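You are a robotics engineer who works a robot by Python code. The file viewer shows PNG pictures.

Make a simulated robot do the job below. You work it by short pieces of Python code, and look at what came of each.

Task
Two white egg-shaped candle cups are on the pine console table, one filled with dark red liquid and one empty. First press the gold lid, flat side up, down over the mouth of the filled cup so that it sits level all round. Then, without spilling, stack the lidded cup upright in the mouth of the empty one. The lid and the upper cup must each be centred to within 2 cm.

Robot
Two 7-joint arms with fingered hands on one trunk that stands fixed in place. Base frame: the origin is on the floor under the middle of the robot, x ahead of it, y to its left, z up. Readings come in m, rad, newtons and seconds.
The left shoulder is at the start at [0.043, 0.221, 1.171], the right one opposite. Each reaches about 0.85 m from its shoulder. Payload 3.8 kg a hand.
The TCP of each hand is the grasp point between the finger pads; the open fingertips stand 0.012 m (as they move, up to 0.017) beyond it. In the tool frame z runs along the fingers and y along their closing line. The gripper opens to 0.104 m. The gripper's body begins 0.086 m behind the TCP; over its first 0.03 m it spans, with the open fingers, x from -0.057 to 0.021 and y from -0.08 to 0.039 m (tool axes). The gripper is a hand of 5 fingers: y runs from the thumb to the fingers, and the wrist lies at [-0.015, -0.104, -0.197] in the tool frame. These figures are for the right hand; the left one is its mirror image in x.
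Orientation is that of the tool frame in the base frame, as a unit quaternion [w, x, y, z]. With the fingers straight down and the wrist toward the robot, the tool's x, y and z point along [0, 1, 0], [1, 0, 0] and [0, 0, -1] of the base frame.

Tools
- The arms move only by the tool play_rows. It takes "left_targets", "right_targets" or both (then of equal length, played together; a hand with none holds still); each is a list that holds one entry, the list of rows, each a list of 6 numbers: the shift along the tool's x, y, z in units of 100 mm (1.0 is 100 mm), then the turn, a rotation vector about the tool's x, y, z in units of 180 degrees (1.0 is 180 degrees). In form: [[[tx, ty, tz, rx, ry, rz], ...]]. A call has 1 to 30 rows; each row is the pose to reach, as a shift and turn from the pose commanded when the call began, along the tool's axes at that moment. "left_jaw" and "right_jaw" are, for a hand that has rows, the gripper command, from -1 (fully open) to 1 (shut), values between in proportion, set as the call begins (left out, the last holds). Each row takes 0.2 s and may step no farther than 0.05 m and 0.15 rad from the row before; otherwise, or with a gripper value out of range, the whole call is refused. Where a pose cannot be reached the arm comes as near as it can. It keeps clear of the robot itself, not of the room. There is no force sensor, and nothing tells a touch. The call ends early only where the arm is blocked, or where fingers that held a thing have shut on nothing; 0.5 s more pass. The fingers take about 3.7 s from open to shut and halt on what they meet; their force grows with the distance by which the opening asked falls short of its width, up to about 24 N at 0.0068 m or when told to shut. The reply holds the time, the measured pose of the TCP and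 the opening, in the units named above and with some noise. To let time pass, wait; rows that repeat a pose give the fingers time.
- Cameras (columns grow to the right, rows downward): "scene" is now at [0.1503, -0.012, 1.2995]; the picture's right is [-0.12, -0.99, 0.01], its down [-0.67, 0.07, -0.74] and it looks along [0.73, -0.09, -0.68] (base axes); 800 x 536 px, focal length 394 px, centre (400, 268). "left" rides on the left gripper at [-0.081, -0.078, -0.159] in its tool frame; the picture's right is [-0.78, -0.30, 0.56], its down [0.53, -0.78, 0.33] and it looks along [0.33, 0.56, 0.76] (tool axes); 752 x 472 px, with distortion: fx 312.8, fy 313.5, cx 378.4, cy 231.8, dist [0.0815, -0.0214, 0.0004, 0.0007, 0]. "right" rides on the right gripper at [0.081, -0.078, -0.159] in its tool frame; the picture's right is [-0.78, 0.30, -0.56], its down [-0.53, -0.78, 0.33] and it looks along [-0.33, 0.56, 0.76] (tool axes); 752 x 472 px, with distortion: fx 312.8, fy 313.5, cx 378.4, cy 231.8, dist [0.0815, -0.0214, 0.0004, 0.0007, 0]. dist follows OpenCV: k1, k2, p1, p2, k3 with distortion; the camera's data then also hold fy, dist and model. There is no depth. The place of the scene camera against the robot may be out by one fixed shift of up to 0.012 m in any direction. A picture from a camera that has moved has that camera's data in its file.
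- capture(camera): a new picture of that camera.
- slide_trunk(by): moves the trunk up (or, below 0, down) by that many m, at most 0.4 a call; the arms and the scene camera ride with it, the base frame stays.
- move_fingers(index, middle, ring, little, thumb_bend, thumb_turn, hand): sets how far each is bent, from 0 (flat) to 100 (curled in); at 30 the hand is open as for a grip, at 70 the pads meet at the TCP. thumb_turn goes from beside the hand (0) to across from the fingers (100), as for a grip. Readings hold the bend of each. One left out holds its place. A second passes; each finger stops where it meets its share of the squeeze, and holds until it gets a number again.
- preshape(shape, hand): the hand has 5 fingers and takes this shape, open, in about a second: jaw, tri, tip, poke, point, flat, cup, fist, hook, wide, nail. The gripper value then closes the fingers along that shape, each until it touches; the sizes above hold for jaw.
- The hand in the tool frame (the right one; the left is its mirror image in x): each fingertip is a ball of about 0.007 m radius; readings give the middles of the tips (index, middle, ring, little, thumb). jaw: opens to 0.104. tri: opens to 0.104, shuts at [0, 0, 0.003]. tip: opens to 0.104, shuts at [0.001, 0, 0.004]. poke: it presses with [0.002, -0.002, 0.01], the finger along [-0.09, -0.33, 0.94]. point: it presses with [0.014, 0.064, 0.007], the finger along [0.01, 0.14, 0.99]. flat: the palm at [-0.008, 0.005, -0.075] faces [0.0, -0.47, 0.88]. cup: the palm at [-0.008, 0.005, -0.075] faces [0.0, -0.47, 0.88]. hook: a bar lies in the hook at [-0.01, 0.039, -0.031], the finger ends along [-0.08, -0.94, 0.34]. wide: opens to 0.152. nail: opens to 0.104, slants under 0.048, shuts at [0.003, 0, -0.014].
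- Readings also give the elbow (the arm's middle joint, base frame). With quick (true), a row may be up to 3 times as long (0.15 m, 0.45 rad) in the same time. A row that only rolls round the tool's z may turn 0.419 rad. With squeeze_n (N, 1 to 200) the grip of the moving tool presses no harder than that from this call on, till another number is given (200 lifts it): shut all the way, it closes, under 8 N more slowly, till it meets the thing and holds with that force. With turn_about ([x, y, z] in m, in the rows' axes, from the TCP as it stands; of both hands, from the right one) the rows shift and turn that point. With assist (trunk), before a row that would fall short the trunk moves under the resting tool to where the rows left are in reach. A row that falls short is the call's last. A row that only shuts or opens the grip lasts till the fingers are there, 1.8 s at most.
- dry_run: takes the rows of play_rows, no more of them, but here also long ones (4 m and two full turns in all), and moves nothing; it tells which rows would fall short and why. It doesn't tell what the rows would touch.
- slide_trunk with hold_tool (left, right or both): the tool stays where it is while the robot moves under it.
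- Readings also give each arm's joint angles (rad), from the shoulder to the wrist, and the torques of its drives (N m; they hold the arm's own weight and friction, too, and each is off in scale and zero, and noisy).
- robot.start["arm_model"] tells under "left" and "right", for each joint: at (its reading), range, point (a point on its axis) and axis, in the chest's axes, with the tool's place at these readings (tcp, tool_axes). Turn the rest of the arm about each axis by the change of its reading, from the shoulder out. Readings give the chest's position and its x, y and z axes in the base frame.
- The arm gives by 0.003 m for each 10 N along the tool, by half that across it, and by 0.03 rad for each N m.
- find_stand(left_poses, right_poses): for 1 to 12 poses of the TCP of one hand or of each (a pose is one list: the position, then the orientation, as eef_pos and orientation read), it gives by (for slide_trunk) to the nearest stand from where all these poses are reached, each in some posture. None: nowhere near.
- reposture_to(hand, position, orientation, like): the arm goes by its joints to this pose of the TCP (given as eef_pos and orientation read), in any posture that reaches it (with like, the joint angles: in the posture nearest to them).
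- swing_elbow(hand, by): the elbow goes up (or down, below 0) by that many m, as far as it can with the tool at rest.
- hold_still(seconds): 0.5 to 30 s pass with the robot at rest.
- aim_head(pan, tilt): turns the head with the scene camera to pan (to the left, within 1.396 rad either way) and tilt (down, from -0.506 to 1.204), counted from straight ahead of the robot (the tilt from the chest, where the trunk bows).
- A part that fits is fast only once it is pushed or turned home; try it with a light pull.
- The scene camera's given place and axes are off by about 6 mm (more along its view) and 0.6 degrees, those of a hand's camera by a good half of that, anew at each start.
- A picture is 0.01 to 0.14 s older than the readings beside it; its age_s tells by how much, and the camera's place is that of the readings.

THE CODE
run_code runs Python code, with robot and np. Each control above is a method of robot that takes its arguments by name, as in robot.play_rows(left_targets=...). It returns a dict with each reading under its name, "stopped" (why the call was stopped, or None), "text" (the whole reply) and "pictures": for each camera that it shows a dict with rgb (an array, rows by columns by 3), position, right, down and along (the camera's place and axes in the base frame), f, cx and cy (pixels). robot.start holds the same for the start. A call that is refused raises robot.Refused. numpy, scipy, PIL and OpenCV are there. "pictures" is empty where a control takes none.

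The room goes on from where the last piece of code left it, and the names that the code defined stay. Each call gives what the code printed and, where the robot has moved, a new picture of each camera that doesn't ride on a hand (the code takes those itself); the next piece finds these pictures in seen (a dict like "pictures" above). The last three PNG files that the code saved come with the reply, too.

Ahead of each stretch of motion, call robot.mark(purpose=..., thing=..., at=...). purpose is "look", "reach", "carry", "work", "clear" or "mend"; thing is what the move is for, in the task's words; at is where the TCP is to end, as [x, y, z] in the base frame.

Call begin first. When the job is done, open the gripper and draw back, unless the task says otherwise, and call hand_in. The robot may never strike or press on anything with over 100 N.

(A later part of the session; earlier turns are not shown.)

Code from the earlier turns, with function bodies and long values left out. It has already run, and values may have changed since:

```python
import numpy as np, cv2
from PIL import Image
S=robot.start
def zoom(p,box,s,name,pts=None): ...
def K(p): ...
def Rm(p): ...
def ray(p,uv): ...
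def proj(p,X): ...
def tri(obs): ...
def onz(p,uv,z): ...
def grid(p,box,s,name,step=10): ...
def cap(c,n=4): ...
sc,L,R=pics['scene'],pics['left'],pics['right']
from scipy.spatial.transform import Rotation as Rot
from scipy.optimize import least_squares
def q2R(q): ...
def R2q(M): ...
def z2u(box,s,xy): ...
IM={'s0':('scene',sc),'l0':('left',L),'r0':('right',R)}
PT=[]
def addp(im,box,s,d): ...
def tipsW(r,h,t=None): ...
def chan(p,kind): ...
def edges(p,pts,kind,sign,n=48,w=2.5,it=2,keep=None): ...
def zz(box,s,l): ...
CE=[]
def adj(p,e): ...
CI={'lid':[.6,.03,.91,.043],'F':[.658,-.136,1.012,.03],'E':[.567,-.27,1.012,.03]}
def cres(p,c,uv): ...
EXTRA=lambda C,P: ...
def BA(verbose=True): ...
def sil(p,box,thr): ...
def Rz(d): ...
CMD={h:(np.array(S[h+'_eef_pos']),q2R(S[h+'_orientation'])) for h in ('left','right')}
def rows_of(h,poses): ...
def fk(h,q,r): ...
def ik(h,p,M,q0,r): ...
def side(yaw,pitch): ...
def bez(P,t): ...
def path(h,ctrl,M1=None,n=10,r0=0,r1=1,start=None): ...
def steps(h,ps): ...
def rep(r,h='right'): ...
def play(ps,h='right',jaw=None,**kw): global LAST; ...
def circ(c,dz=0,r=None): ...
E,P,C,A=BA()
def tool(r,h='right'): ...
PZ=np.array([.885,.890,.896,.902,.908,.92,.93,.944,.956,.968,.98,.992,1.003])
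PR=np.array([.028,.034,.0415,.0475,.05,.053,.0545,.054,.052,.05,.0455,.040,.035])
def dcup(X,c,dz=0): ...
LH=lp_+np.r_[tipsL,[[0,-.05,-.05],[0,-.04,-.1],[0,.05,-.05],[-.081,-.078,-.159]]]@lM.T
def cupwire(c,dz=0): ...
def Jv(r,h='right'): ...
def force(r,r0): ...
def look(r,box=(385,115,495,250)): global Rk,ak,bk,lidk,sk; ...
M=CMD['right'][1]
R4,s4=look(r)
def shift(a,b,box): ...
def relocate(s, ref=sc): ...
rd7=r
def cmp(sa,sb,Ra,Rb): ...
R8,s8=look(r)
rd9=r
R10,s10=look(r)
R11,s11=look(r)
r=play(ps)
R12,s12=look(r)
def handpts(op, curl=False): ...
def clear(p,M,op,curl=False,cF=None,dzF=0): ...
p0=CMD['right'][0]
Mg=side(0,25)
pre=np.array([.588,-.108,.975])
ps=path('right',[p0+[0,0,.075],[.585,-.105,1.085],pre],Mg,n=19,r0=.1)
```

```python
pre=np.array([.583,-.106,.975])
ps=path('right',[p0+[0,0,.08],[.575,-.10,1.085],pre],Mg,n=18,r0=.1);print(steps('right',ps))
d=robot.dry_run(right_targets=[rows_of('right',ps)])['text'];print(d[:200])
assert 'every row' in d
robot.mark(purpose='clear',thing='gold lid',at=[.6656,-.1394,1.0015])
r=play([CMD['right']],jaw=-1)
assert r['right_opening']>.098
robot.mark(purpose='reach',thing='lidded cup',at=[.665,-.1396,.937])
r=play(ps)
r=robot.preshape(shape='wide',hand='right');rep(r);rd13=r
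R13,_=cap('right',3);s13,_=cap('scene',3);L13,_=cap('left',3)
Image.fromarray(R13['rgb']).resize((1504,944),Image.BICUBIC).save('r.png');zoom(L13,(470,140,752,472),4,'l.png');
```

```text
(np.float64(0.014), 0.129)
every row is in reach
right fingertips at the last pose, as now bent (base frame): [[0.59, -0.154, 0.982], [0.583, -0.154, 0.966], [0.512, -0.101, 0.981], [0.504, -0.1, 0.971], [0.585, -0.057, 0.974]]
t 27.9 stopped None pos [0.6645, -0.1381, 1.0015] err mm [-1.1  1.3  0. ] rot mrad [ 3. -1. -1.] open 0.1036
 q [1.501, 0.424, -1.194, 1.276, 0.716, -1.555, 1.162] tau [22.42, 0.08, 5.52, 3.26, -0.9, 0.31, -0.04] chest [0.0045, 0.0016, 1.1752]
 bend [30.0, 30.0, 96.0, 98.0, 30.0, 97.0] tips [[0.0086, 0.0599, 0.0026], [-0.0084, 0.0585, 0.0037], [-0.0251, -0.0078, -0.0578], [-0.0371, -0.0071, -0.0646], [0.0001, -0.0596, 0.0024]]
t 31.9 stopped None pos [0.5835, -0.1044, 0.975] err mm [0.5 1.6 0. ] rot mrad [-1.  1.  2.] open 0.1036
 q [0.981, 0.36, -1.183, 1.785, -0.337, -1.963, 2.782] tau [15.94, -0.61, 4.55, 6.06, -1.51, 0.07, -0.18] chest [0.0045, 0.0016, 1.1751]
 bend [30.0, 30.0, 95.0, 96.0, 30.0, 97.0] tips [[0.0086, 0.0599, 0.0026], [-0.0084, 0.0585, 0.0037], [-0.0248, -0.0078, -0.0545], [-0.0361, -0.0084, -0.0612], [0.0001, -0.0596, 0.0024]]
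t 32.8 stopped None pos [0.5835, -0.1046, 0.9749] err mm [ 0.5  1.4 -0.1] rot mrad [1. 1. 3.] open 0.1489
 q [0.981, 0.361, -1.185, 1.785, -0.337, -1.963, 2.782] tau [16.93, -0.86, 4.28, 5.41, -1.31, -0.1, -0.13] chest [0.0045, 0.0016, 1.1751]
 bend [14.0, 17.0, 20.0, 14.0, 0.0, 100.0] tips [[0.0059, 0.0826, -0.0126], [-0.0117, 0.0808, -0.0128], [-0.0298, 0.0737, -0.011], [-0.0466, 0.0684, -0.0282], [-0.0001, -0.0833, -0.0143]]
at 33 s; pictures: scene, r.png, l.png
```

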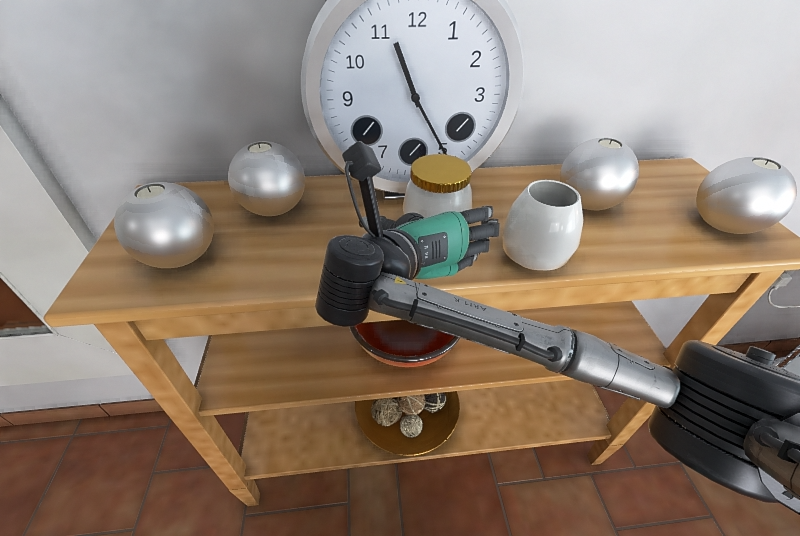

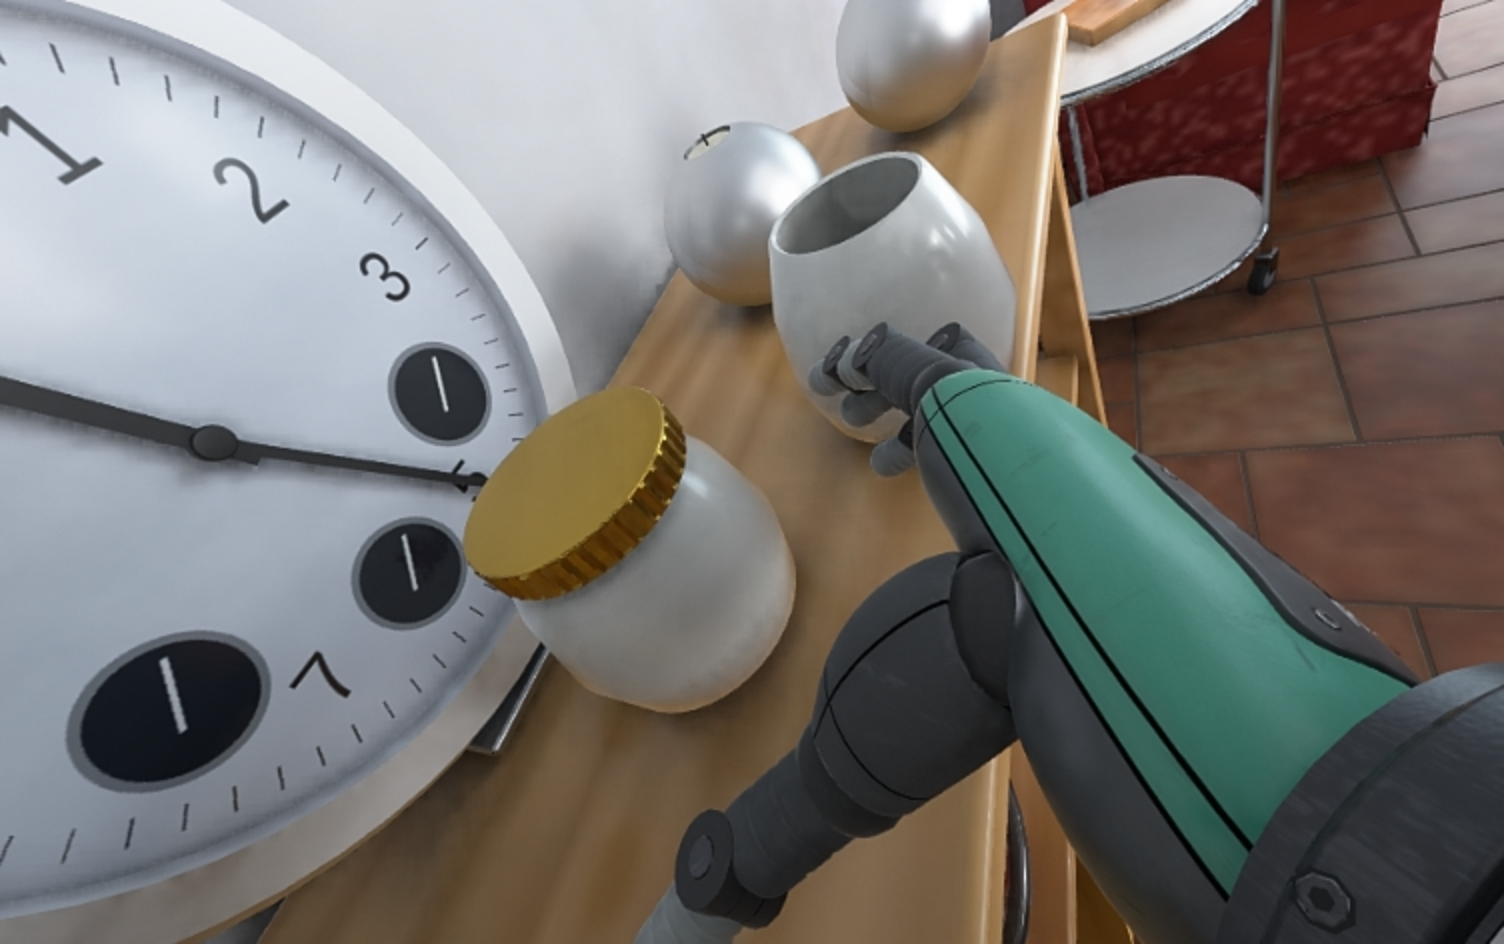

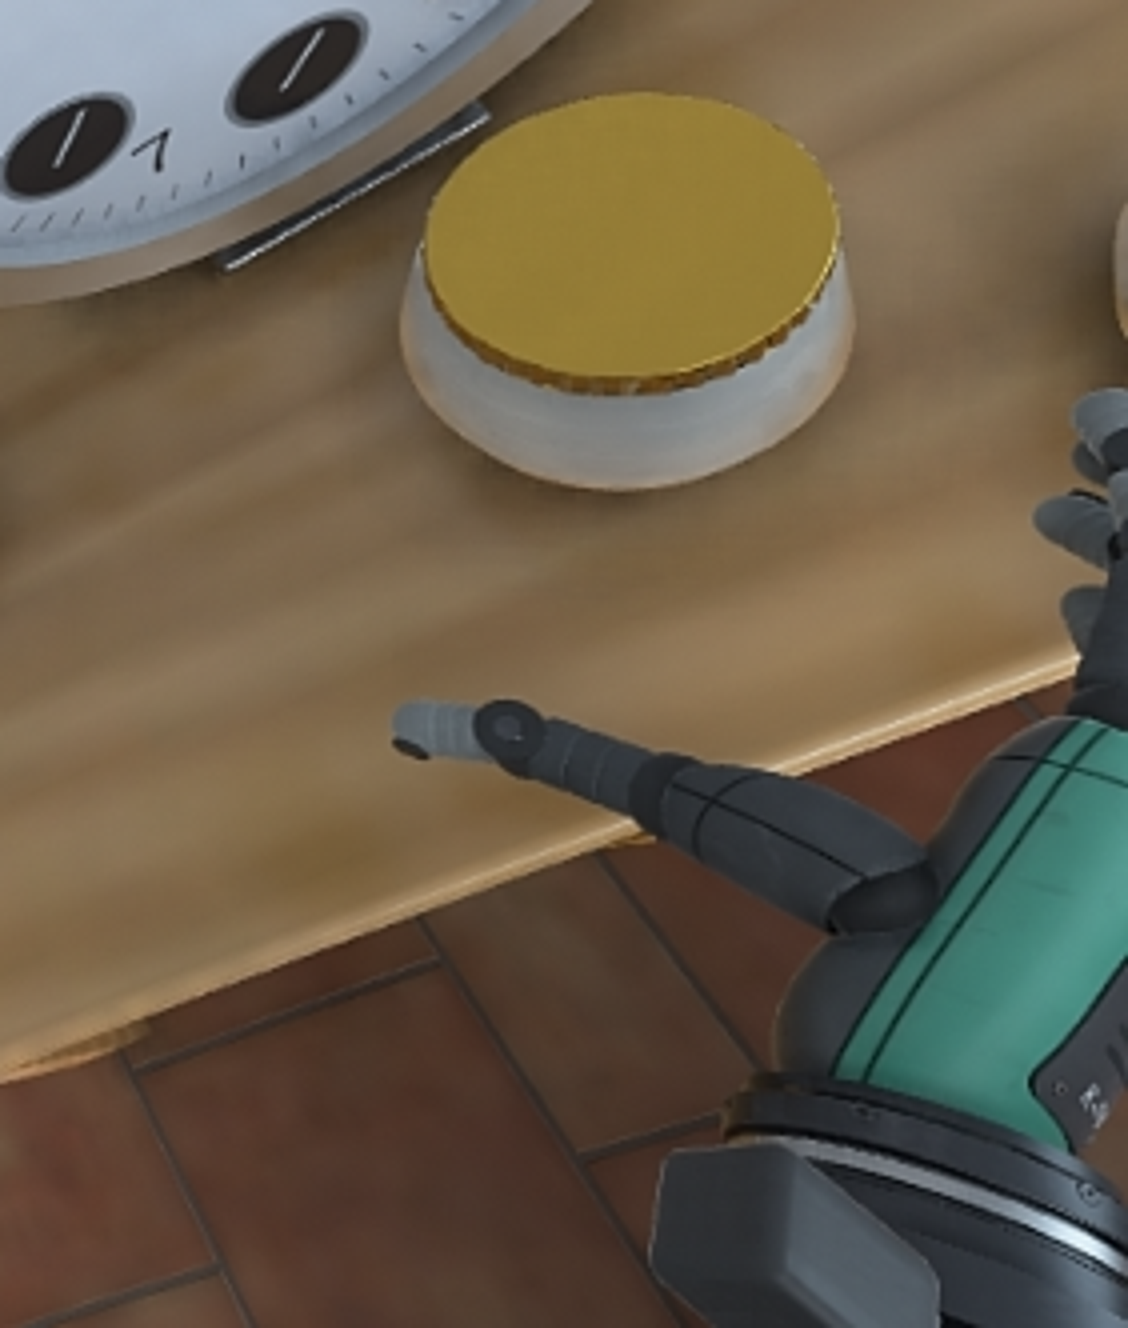

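```python
IM['r13']=('right',R13);IM['l13']=('left',L13);IM['s13']=('scene',s13)
addp('r13',(0,0),2,dict(L0=(183,731),L1=(163,659),M0=(415,590),M1=(405,535),R0=(446,410),R1=(435,357),s7a=(291,686),s7b=(319,653),s7c=(349,695),o1a=(62,182),o1b=(100,160),t2a=(262,222),t2b=(287,202)))
for src,dst,a,b in (('l0','l13',L,L13),('s0','s13',sc,s13)):
    for i,k,uv in list(PT):
        if i==src and k not in('st','s7c','s7a','s7b'):
            u,v=int(uv[0]),int(uv[1]);PT.append((dst,k,uv+shift(a,b,(u-8,v-8,u+8,v+6))))
def predE(im,c,kind,sign,**k):
    p=IM[im][1];return edges(p,proj(adj(p,E[IM[im][0]]),circ(c)),kind,sign,**k)
c0=np.array([.6662,-.1398,1.005,.0445]);CI['lid2']=list(c0)
for im in('r13','l13','s13'): CE.append((im,'lid2',predE(im,c0,'gold',-1,w=3)))
for im in('r13','s13'): CE.append((im,'E',predE(im,C['E'],'gray',1,w=3)))
E,P,C,A=BA(False)
def tiltfit(obs,c0,r):
    def f(x):
        X=x[:3]+np.c_[r*np.cos(tt),r*np.sin(tt),0*tt]@Rot.from_rotvec([x[3],x[4],0]).as_matrix().T
        return np.concatenate([[cv2.pointPolygonTest(proj(a,X).astype(np.float32),(float(u),float(v)),True) for u,v in uv] for a,uv in obs])
    tt=np.linspace(0,2*np.pi,200);o=least_squares(lambda y:f(y-1),np.r_[c0[:3],0,0]+1,diff_step=1e-4,loss='soft_l1',f_scale=.5);x=o.x-1
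    return x[:3].round(4),np.degrees(x[3:]).round(2),o.fun.std().round(2)
print(tiltfit([(A[i],uv) for i,k,uv in CE if k=='lid2'],C['lid2'],C['lid2'][3]))
t,Mt=tool(rd13)
def ontool(a,uv,x=0):
    d=ray(a,uv)@Mt;o=(a['position']-t)@Mt;return o+d*((x-o[0])/d[:,0])[:,None]
print('thumb inner',ontool(A['l13'],zz((470,140),4,[(420,700),(515,698),(560,718),(660,752),(770,770),(860,812),(930,860)])).round(3))
print('thumb joints',ontool(A['l13'],zz((470,140),4,[(420,728),(510,735),(660,795),(880,890)])).round(3))
print('palm',ontool(A['l13'],zz((470,140),4,[(935,840),(975,770),(1060,720)]),-.01).round(3))
zoom(R13,(220,60,530,370),4,'r.png',[(proj(A['r13'],np.concatenate([circ(np.r_[C[k][:2],z,r]) for k in 'FE' for z,r in zip(PZ,PR)])),(0,0,255))]);
```

```text
lid [0.6098 0.0298 0.8987 0.0446] [0.8 0.5 1.  0.1]
F [ 0.6661 -0.1389  1.002   0.032 ] [0.7 0.5 0.8 0.1]
E [ 0.5845 -0.2797  1.002   0.032 ] [0.7 0.7 0.7 0.1]
lid2 [ 0.6648 -0.1387  1.0041  0.0442] [0.8 0.6 0.8 0.2]
(array([ 0.6647, -0.1387,  1.004 ]), array([ 0.03, -0.15]), np.float64(0.92))
thumb inner [[ 0.    -0.079 -0.005]
 [ 0.    -0.059 -0.016]
 [ 0.    -0.053 -0.026]
 [ 0.    -0.04  -0.044]
 [ 0.    -0.025 -0.057]
 [ 0.    -0.017 -0.072]
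 [ 0.    -0.014 -0.086]]
thumb joints [[ 0.    -0.084 -0.013]
 [ 0.    -0.066 -0.025]
 [ 0.    -0.047 -0.054]
 [ 0.    -0.026 -0.089]]
palm [[-0.01  -0.009 -0.078]
 [-0.01   0.008 -0.067]
 [-0.01   0.027 -0.064]]
at 33 s; pictures: r.png
```

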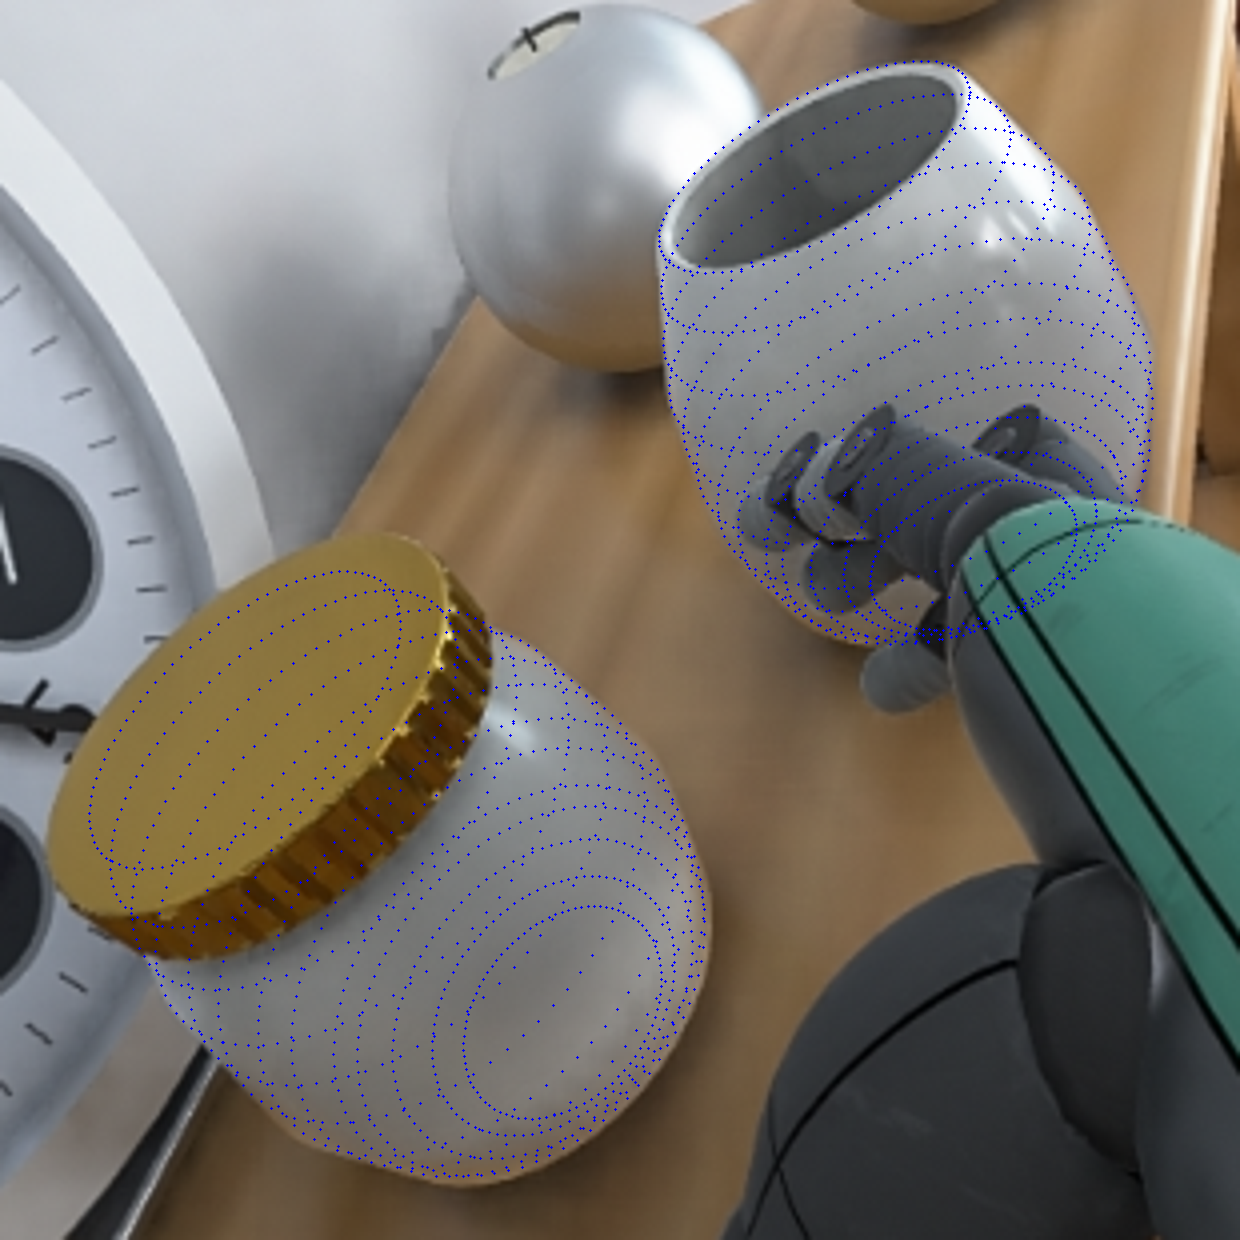

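```python
print('index joints wide',[ontool(A['r13'],zz((0,0),2,[uv]),x).round(3) for uv,x in (((836,355),.014),((868,345),.018),((935,390),.02))])
print('prox inner',ontool(A['l13'],zz((470,140),4,[(1072,690),(1085,640),(1105,585)]),.008).round(3))
tS,MS=tool(S)
def ontool2(a,uv,x,t,Mt):
    d=ray(a,uv)@Mt;o=(a['position']-t)@Mt;return o+d*((x-o[0])/d[:,0])[:,None]
print('index joints jaw',[ontool2(A['r0'],zz((300,170),4,[uv]),x,tS,MS).round(3) for uv,x in (((378,172),.014),((450,143),.018))])
print('thumb IP jaw',ontool2(A['r0'],zz((300,170),4,[(188,888)]),.008,tS,MS).round(3))
H=handpts(.149);X=t+H[:,:3]@Mt.T
def drawH(p,a,box,s,name,X,H):
    im=zoom(p,box,s,None)
    for x,rr in zip(X,H[:,3]):
        dep=(x-a['position'])@a['along']
        if dep<.05 or rr>.025: continue
        u,v=proj(a,x)[0];cv2.circle(im,(int((u-box[0]+.5)*s),int((v-box[1]+.5)*s)),int(rr/dep*a['f']*s),(255,0,0),1)
    Image.fromarray(im).save(name)
drawH(L13,A['l13'],(540,200,752,440),5,'l.png',X,H);drawH(s13,A['s13'],(380,190,520,290),8,'s.png',X,H)
```

```text
index joints wide [array([[ 0.014,  0.079, -0.028]]), array([[ 0.018,  0.063, -0.051]]), array([[ 0.02 ,  0.023, -0.085]])]
prox inner [[ 0.008  0.028 -0.068]
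 [ 0.008  0.038 -0.059]
 [ 0.008  0.05  -0.05 ]]
index joints jaw [array([[ 0.014,  0.054, -0.011]]), array([[ 0.018,  0.042, -0.039]])]
thumb IP jaw [[ 0.008 -0.053 -0.015]]
at 33 s; pictures: l.png, s.png
```

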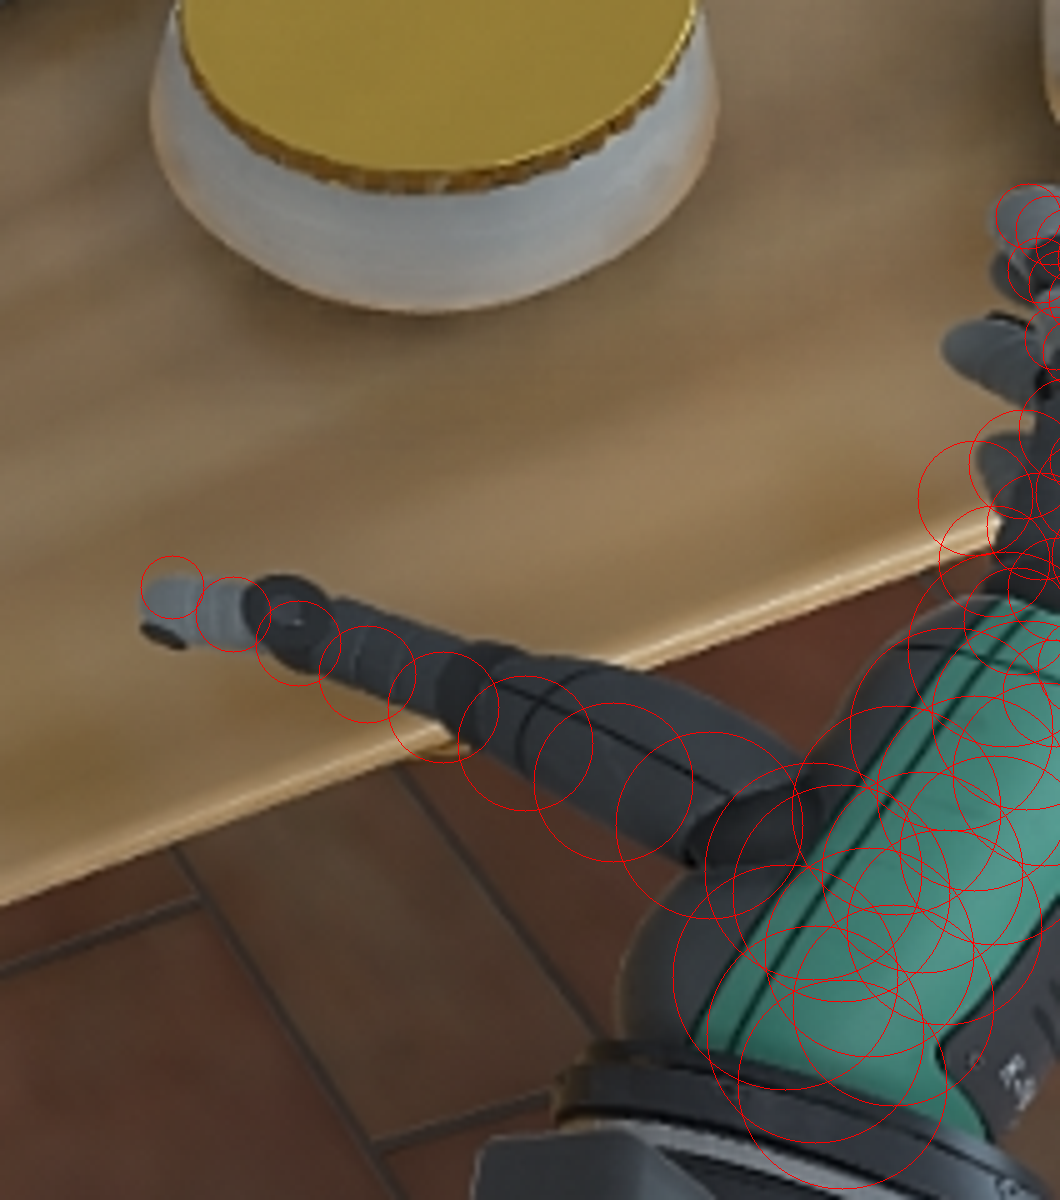

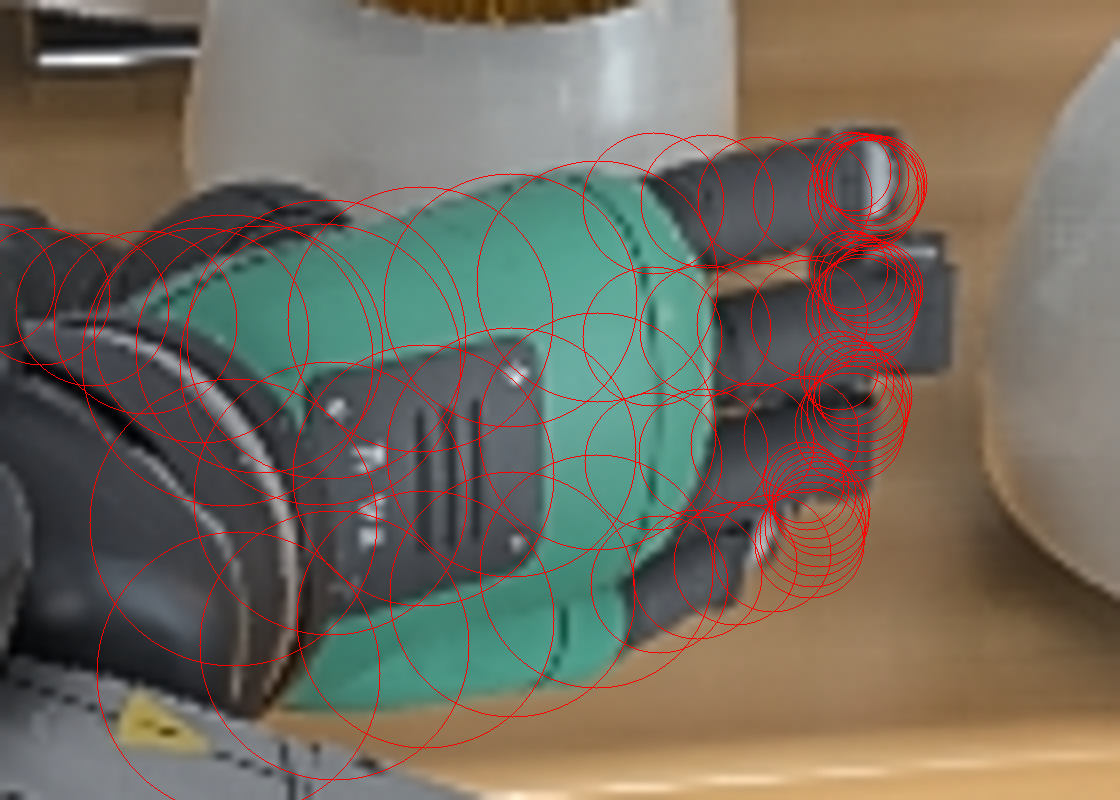

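```python
g=np.array([.6661+.0025,-.1389+.006,.934])
ps=path('right',[[.64,-.116,.944],g],Mg,n=9)
for p,Mx in ps: print(p.round(3),clear(p,Mx,.15))
d=robot.dry_run(right_targets=[rows_of('right',ps)])['text'];assert 'every row' in d
r=play(ps);rd14=r
def look3(n=3):
    a,b,c=cap('right',n)[0],cap('scene',n)[0],cap('left',n)[0]
    Image.fromarray(a['rgb']).resize((1504,944),Image.BICUBIC).save('r.png');zoom(c,(520,90,752,330),4,'l.png');zoom(b,(360,70,640,290),5,'s.png');return a,b,c
R14,s14,L14=look3()
print(shift(L13,L14,(580,160,680,215)),shift(L13,L14,(465,160,510,195)))
```

```text
[ 0.588 -0.107  0.972] [0.044 0.047 0.034 0.055 0.182]
[ 0.596 -0.109  0.968] [0.037 0.042 0.031 0.051 0.173]
[ 0.607 -0.111  0.962] [0.029 0.037 0.028 0.045 0.162]
[ 0.62  -0.114  0.956] [0.021 0.034 0.025 0.038 0.15 ]
[ 0.633 -0.118  0.949] [0.014 0.027 0.022 0.032 0.137]
[ 0.645 -0.122  0.944] [0.011 0.017 0.02  0.026 0.125]
[ 0.656 -0.126  0.939] [0.003 0.012 0.019 0.022 0.114]
[ 0.664 -0.13   0.936] [-0.004  0.01   0.019  0.018  0.106]
[ 0.669 -0.133  0.934] [-0.007  0.01   0.018  0.017  0.101]
t 35.2 stopped None pos [0.6687, -0.1328, 0.9338] err mm [ 0.1  0.1 -0.2] rot mrad [1. 1. 3.] open 0.1519
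 q [0.852, 0.209, -0.911, 1.422, -0.536, -1.597, 2.686] tau [17.84, -1.2, 3.29, 7.5, -1.7, 0.01, -0.03] chest [0.0045, 0.0016, 1.1754]
 bend [14.0, 16.0, 13.0, 1.0, 0.0, 100.0] tips [[0.0062, 0.0814, -0.0139], [-0.0109, 0.0824, -0.0129], [-0.0287, 0.0829, -0.017], [-0.0453, 0.0765, -0.0366], [-0.0003, -0.0843, -0.0143]]
[ 0.13 -0.12] [ 0.1  -0.09]
at 35 s; pictures: scene, r.png, l.png, s.png
```

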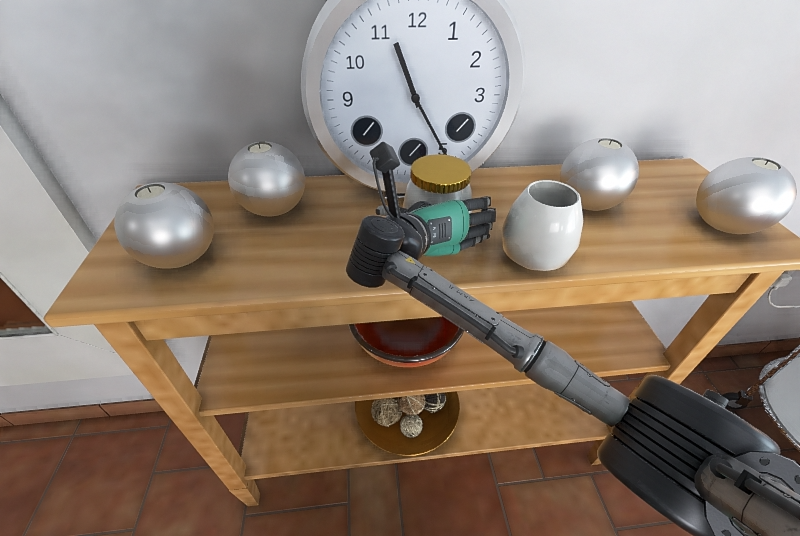

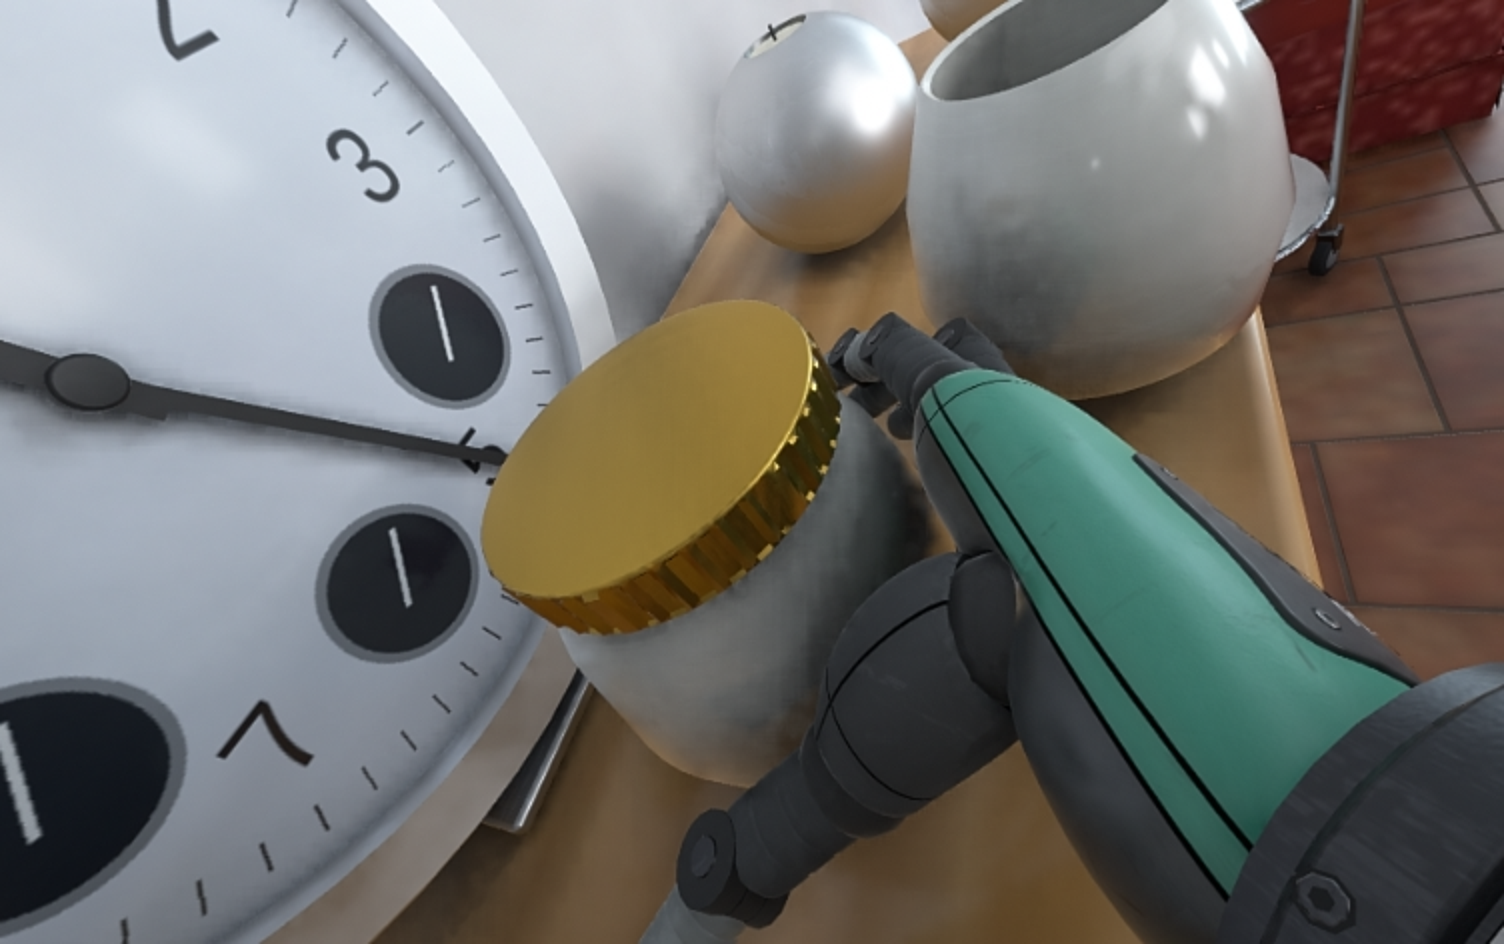

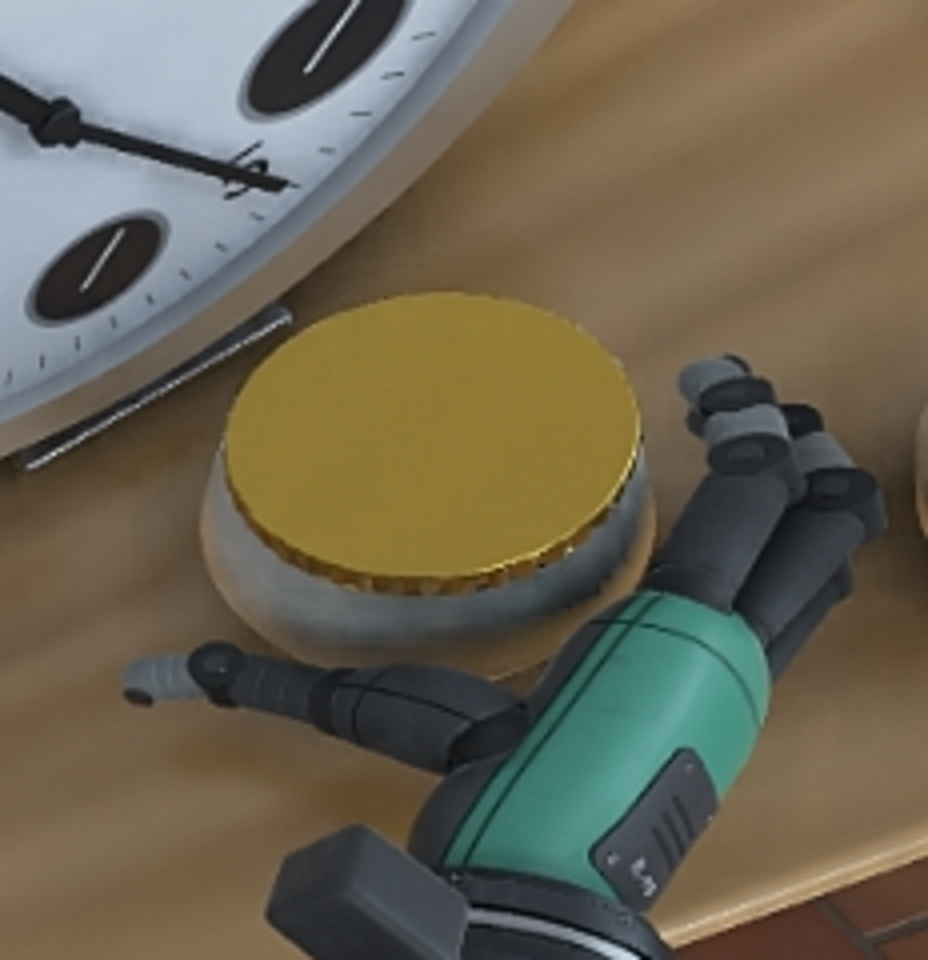

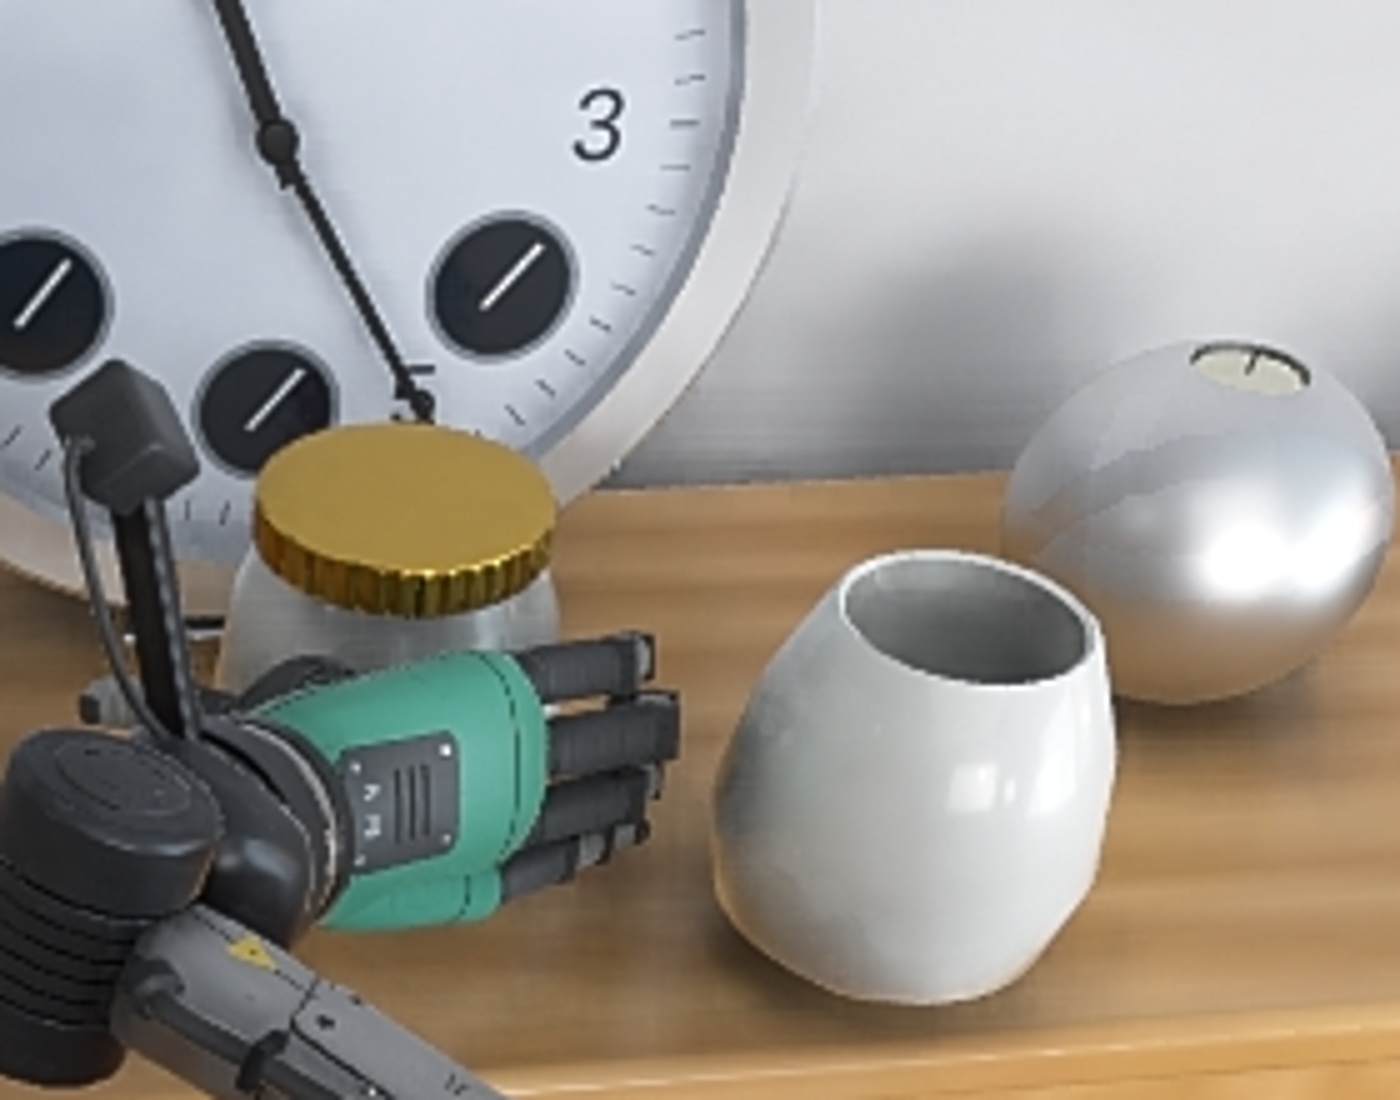

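```python
r=play([CMD['right']],jaw=-.35,squeeze_n=9);rd15=r
R15,s15,L15=look3()
print(shift(L14,L15,(580,160,680,215)),shift(L14,L15,(465,160,510,195)),shift(R14,R15,(245,150,410,310)))
```

```text
t 37.1 stopped None pos [0.6677, -0.1325, 0.9352] err mm [-0.9  0.4  1.2] rot mrad [3. 0. 2.] open 0.1071
 q [0.848, 0.211, -0.911, 1.428, -0.536, -1.599, 2.686] tau [17.64, -2.04, 2.66, 6.77, -1.3, 0.55, -0.12] chest [0.0041, 0.0013, 1.1753]
 bend [30.0, 33.0, 36.0, 39.0, 38.0, 97.0] tips [[0.0055, 0.0588, 0.003], [-0.0117, 0.0544, 0.0037], [-0.0285, 0.0521, -0.0006], [-0.0417, 0.0484, -0.0154], [0.0014, -0.0596, 0.0004]]
[-11.9    2.86] [-0.04 -0.14] [-1.62  1.85]
at 37 s; pictures: scene, r.png, l.png, s.png
```

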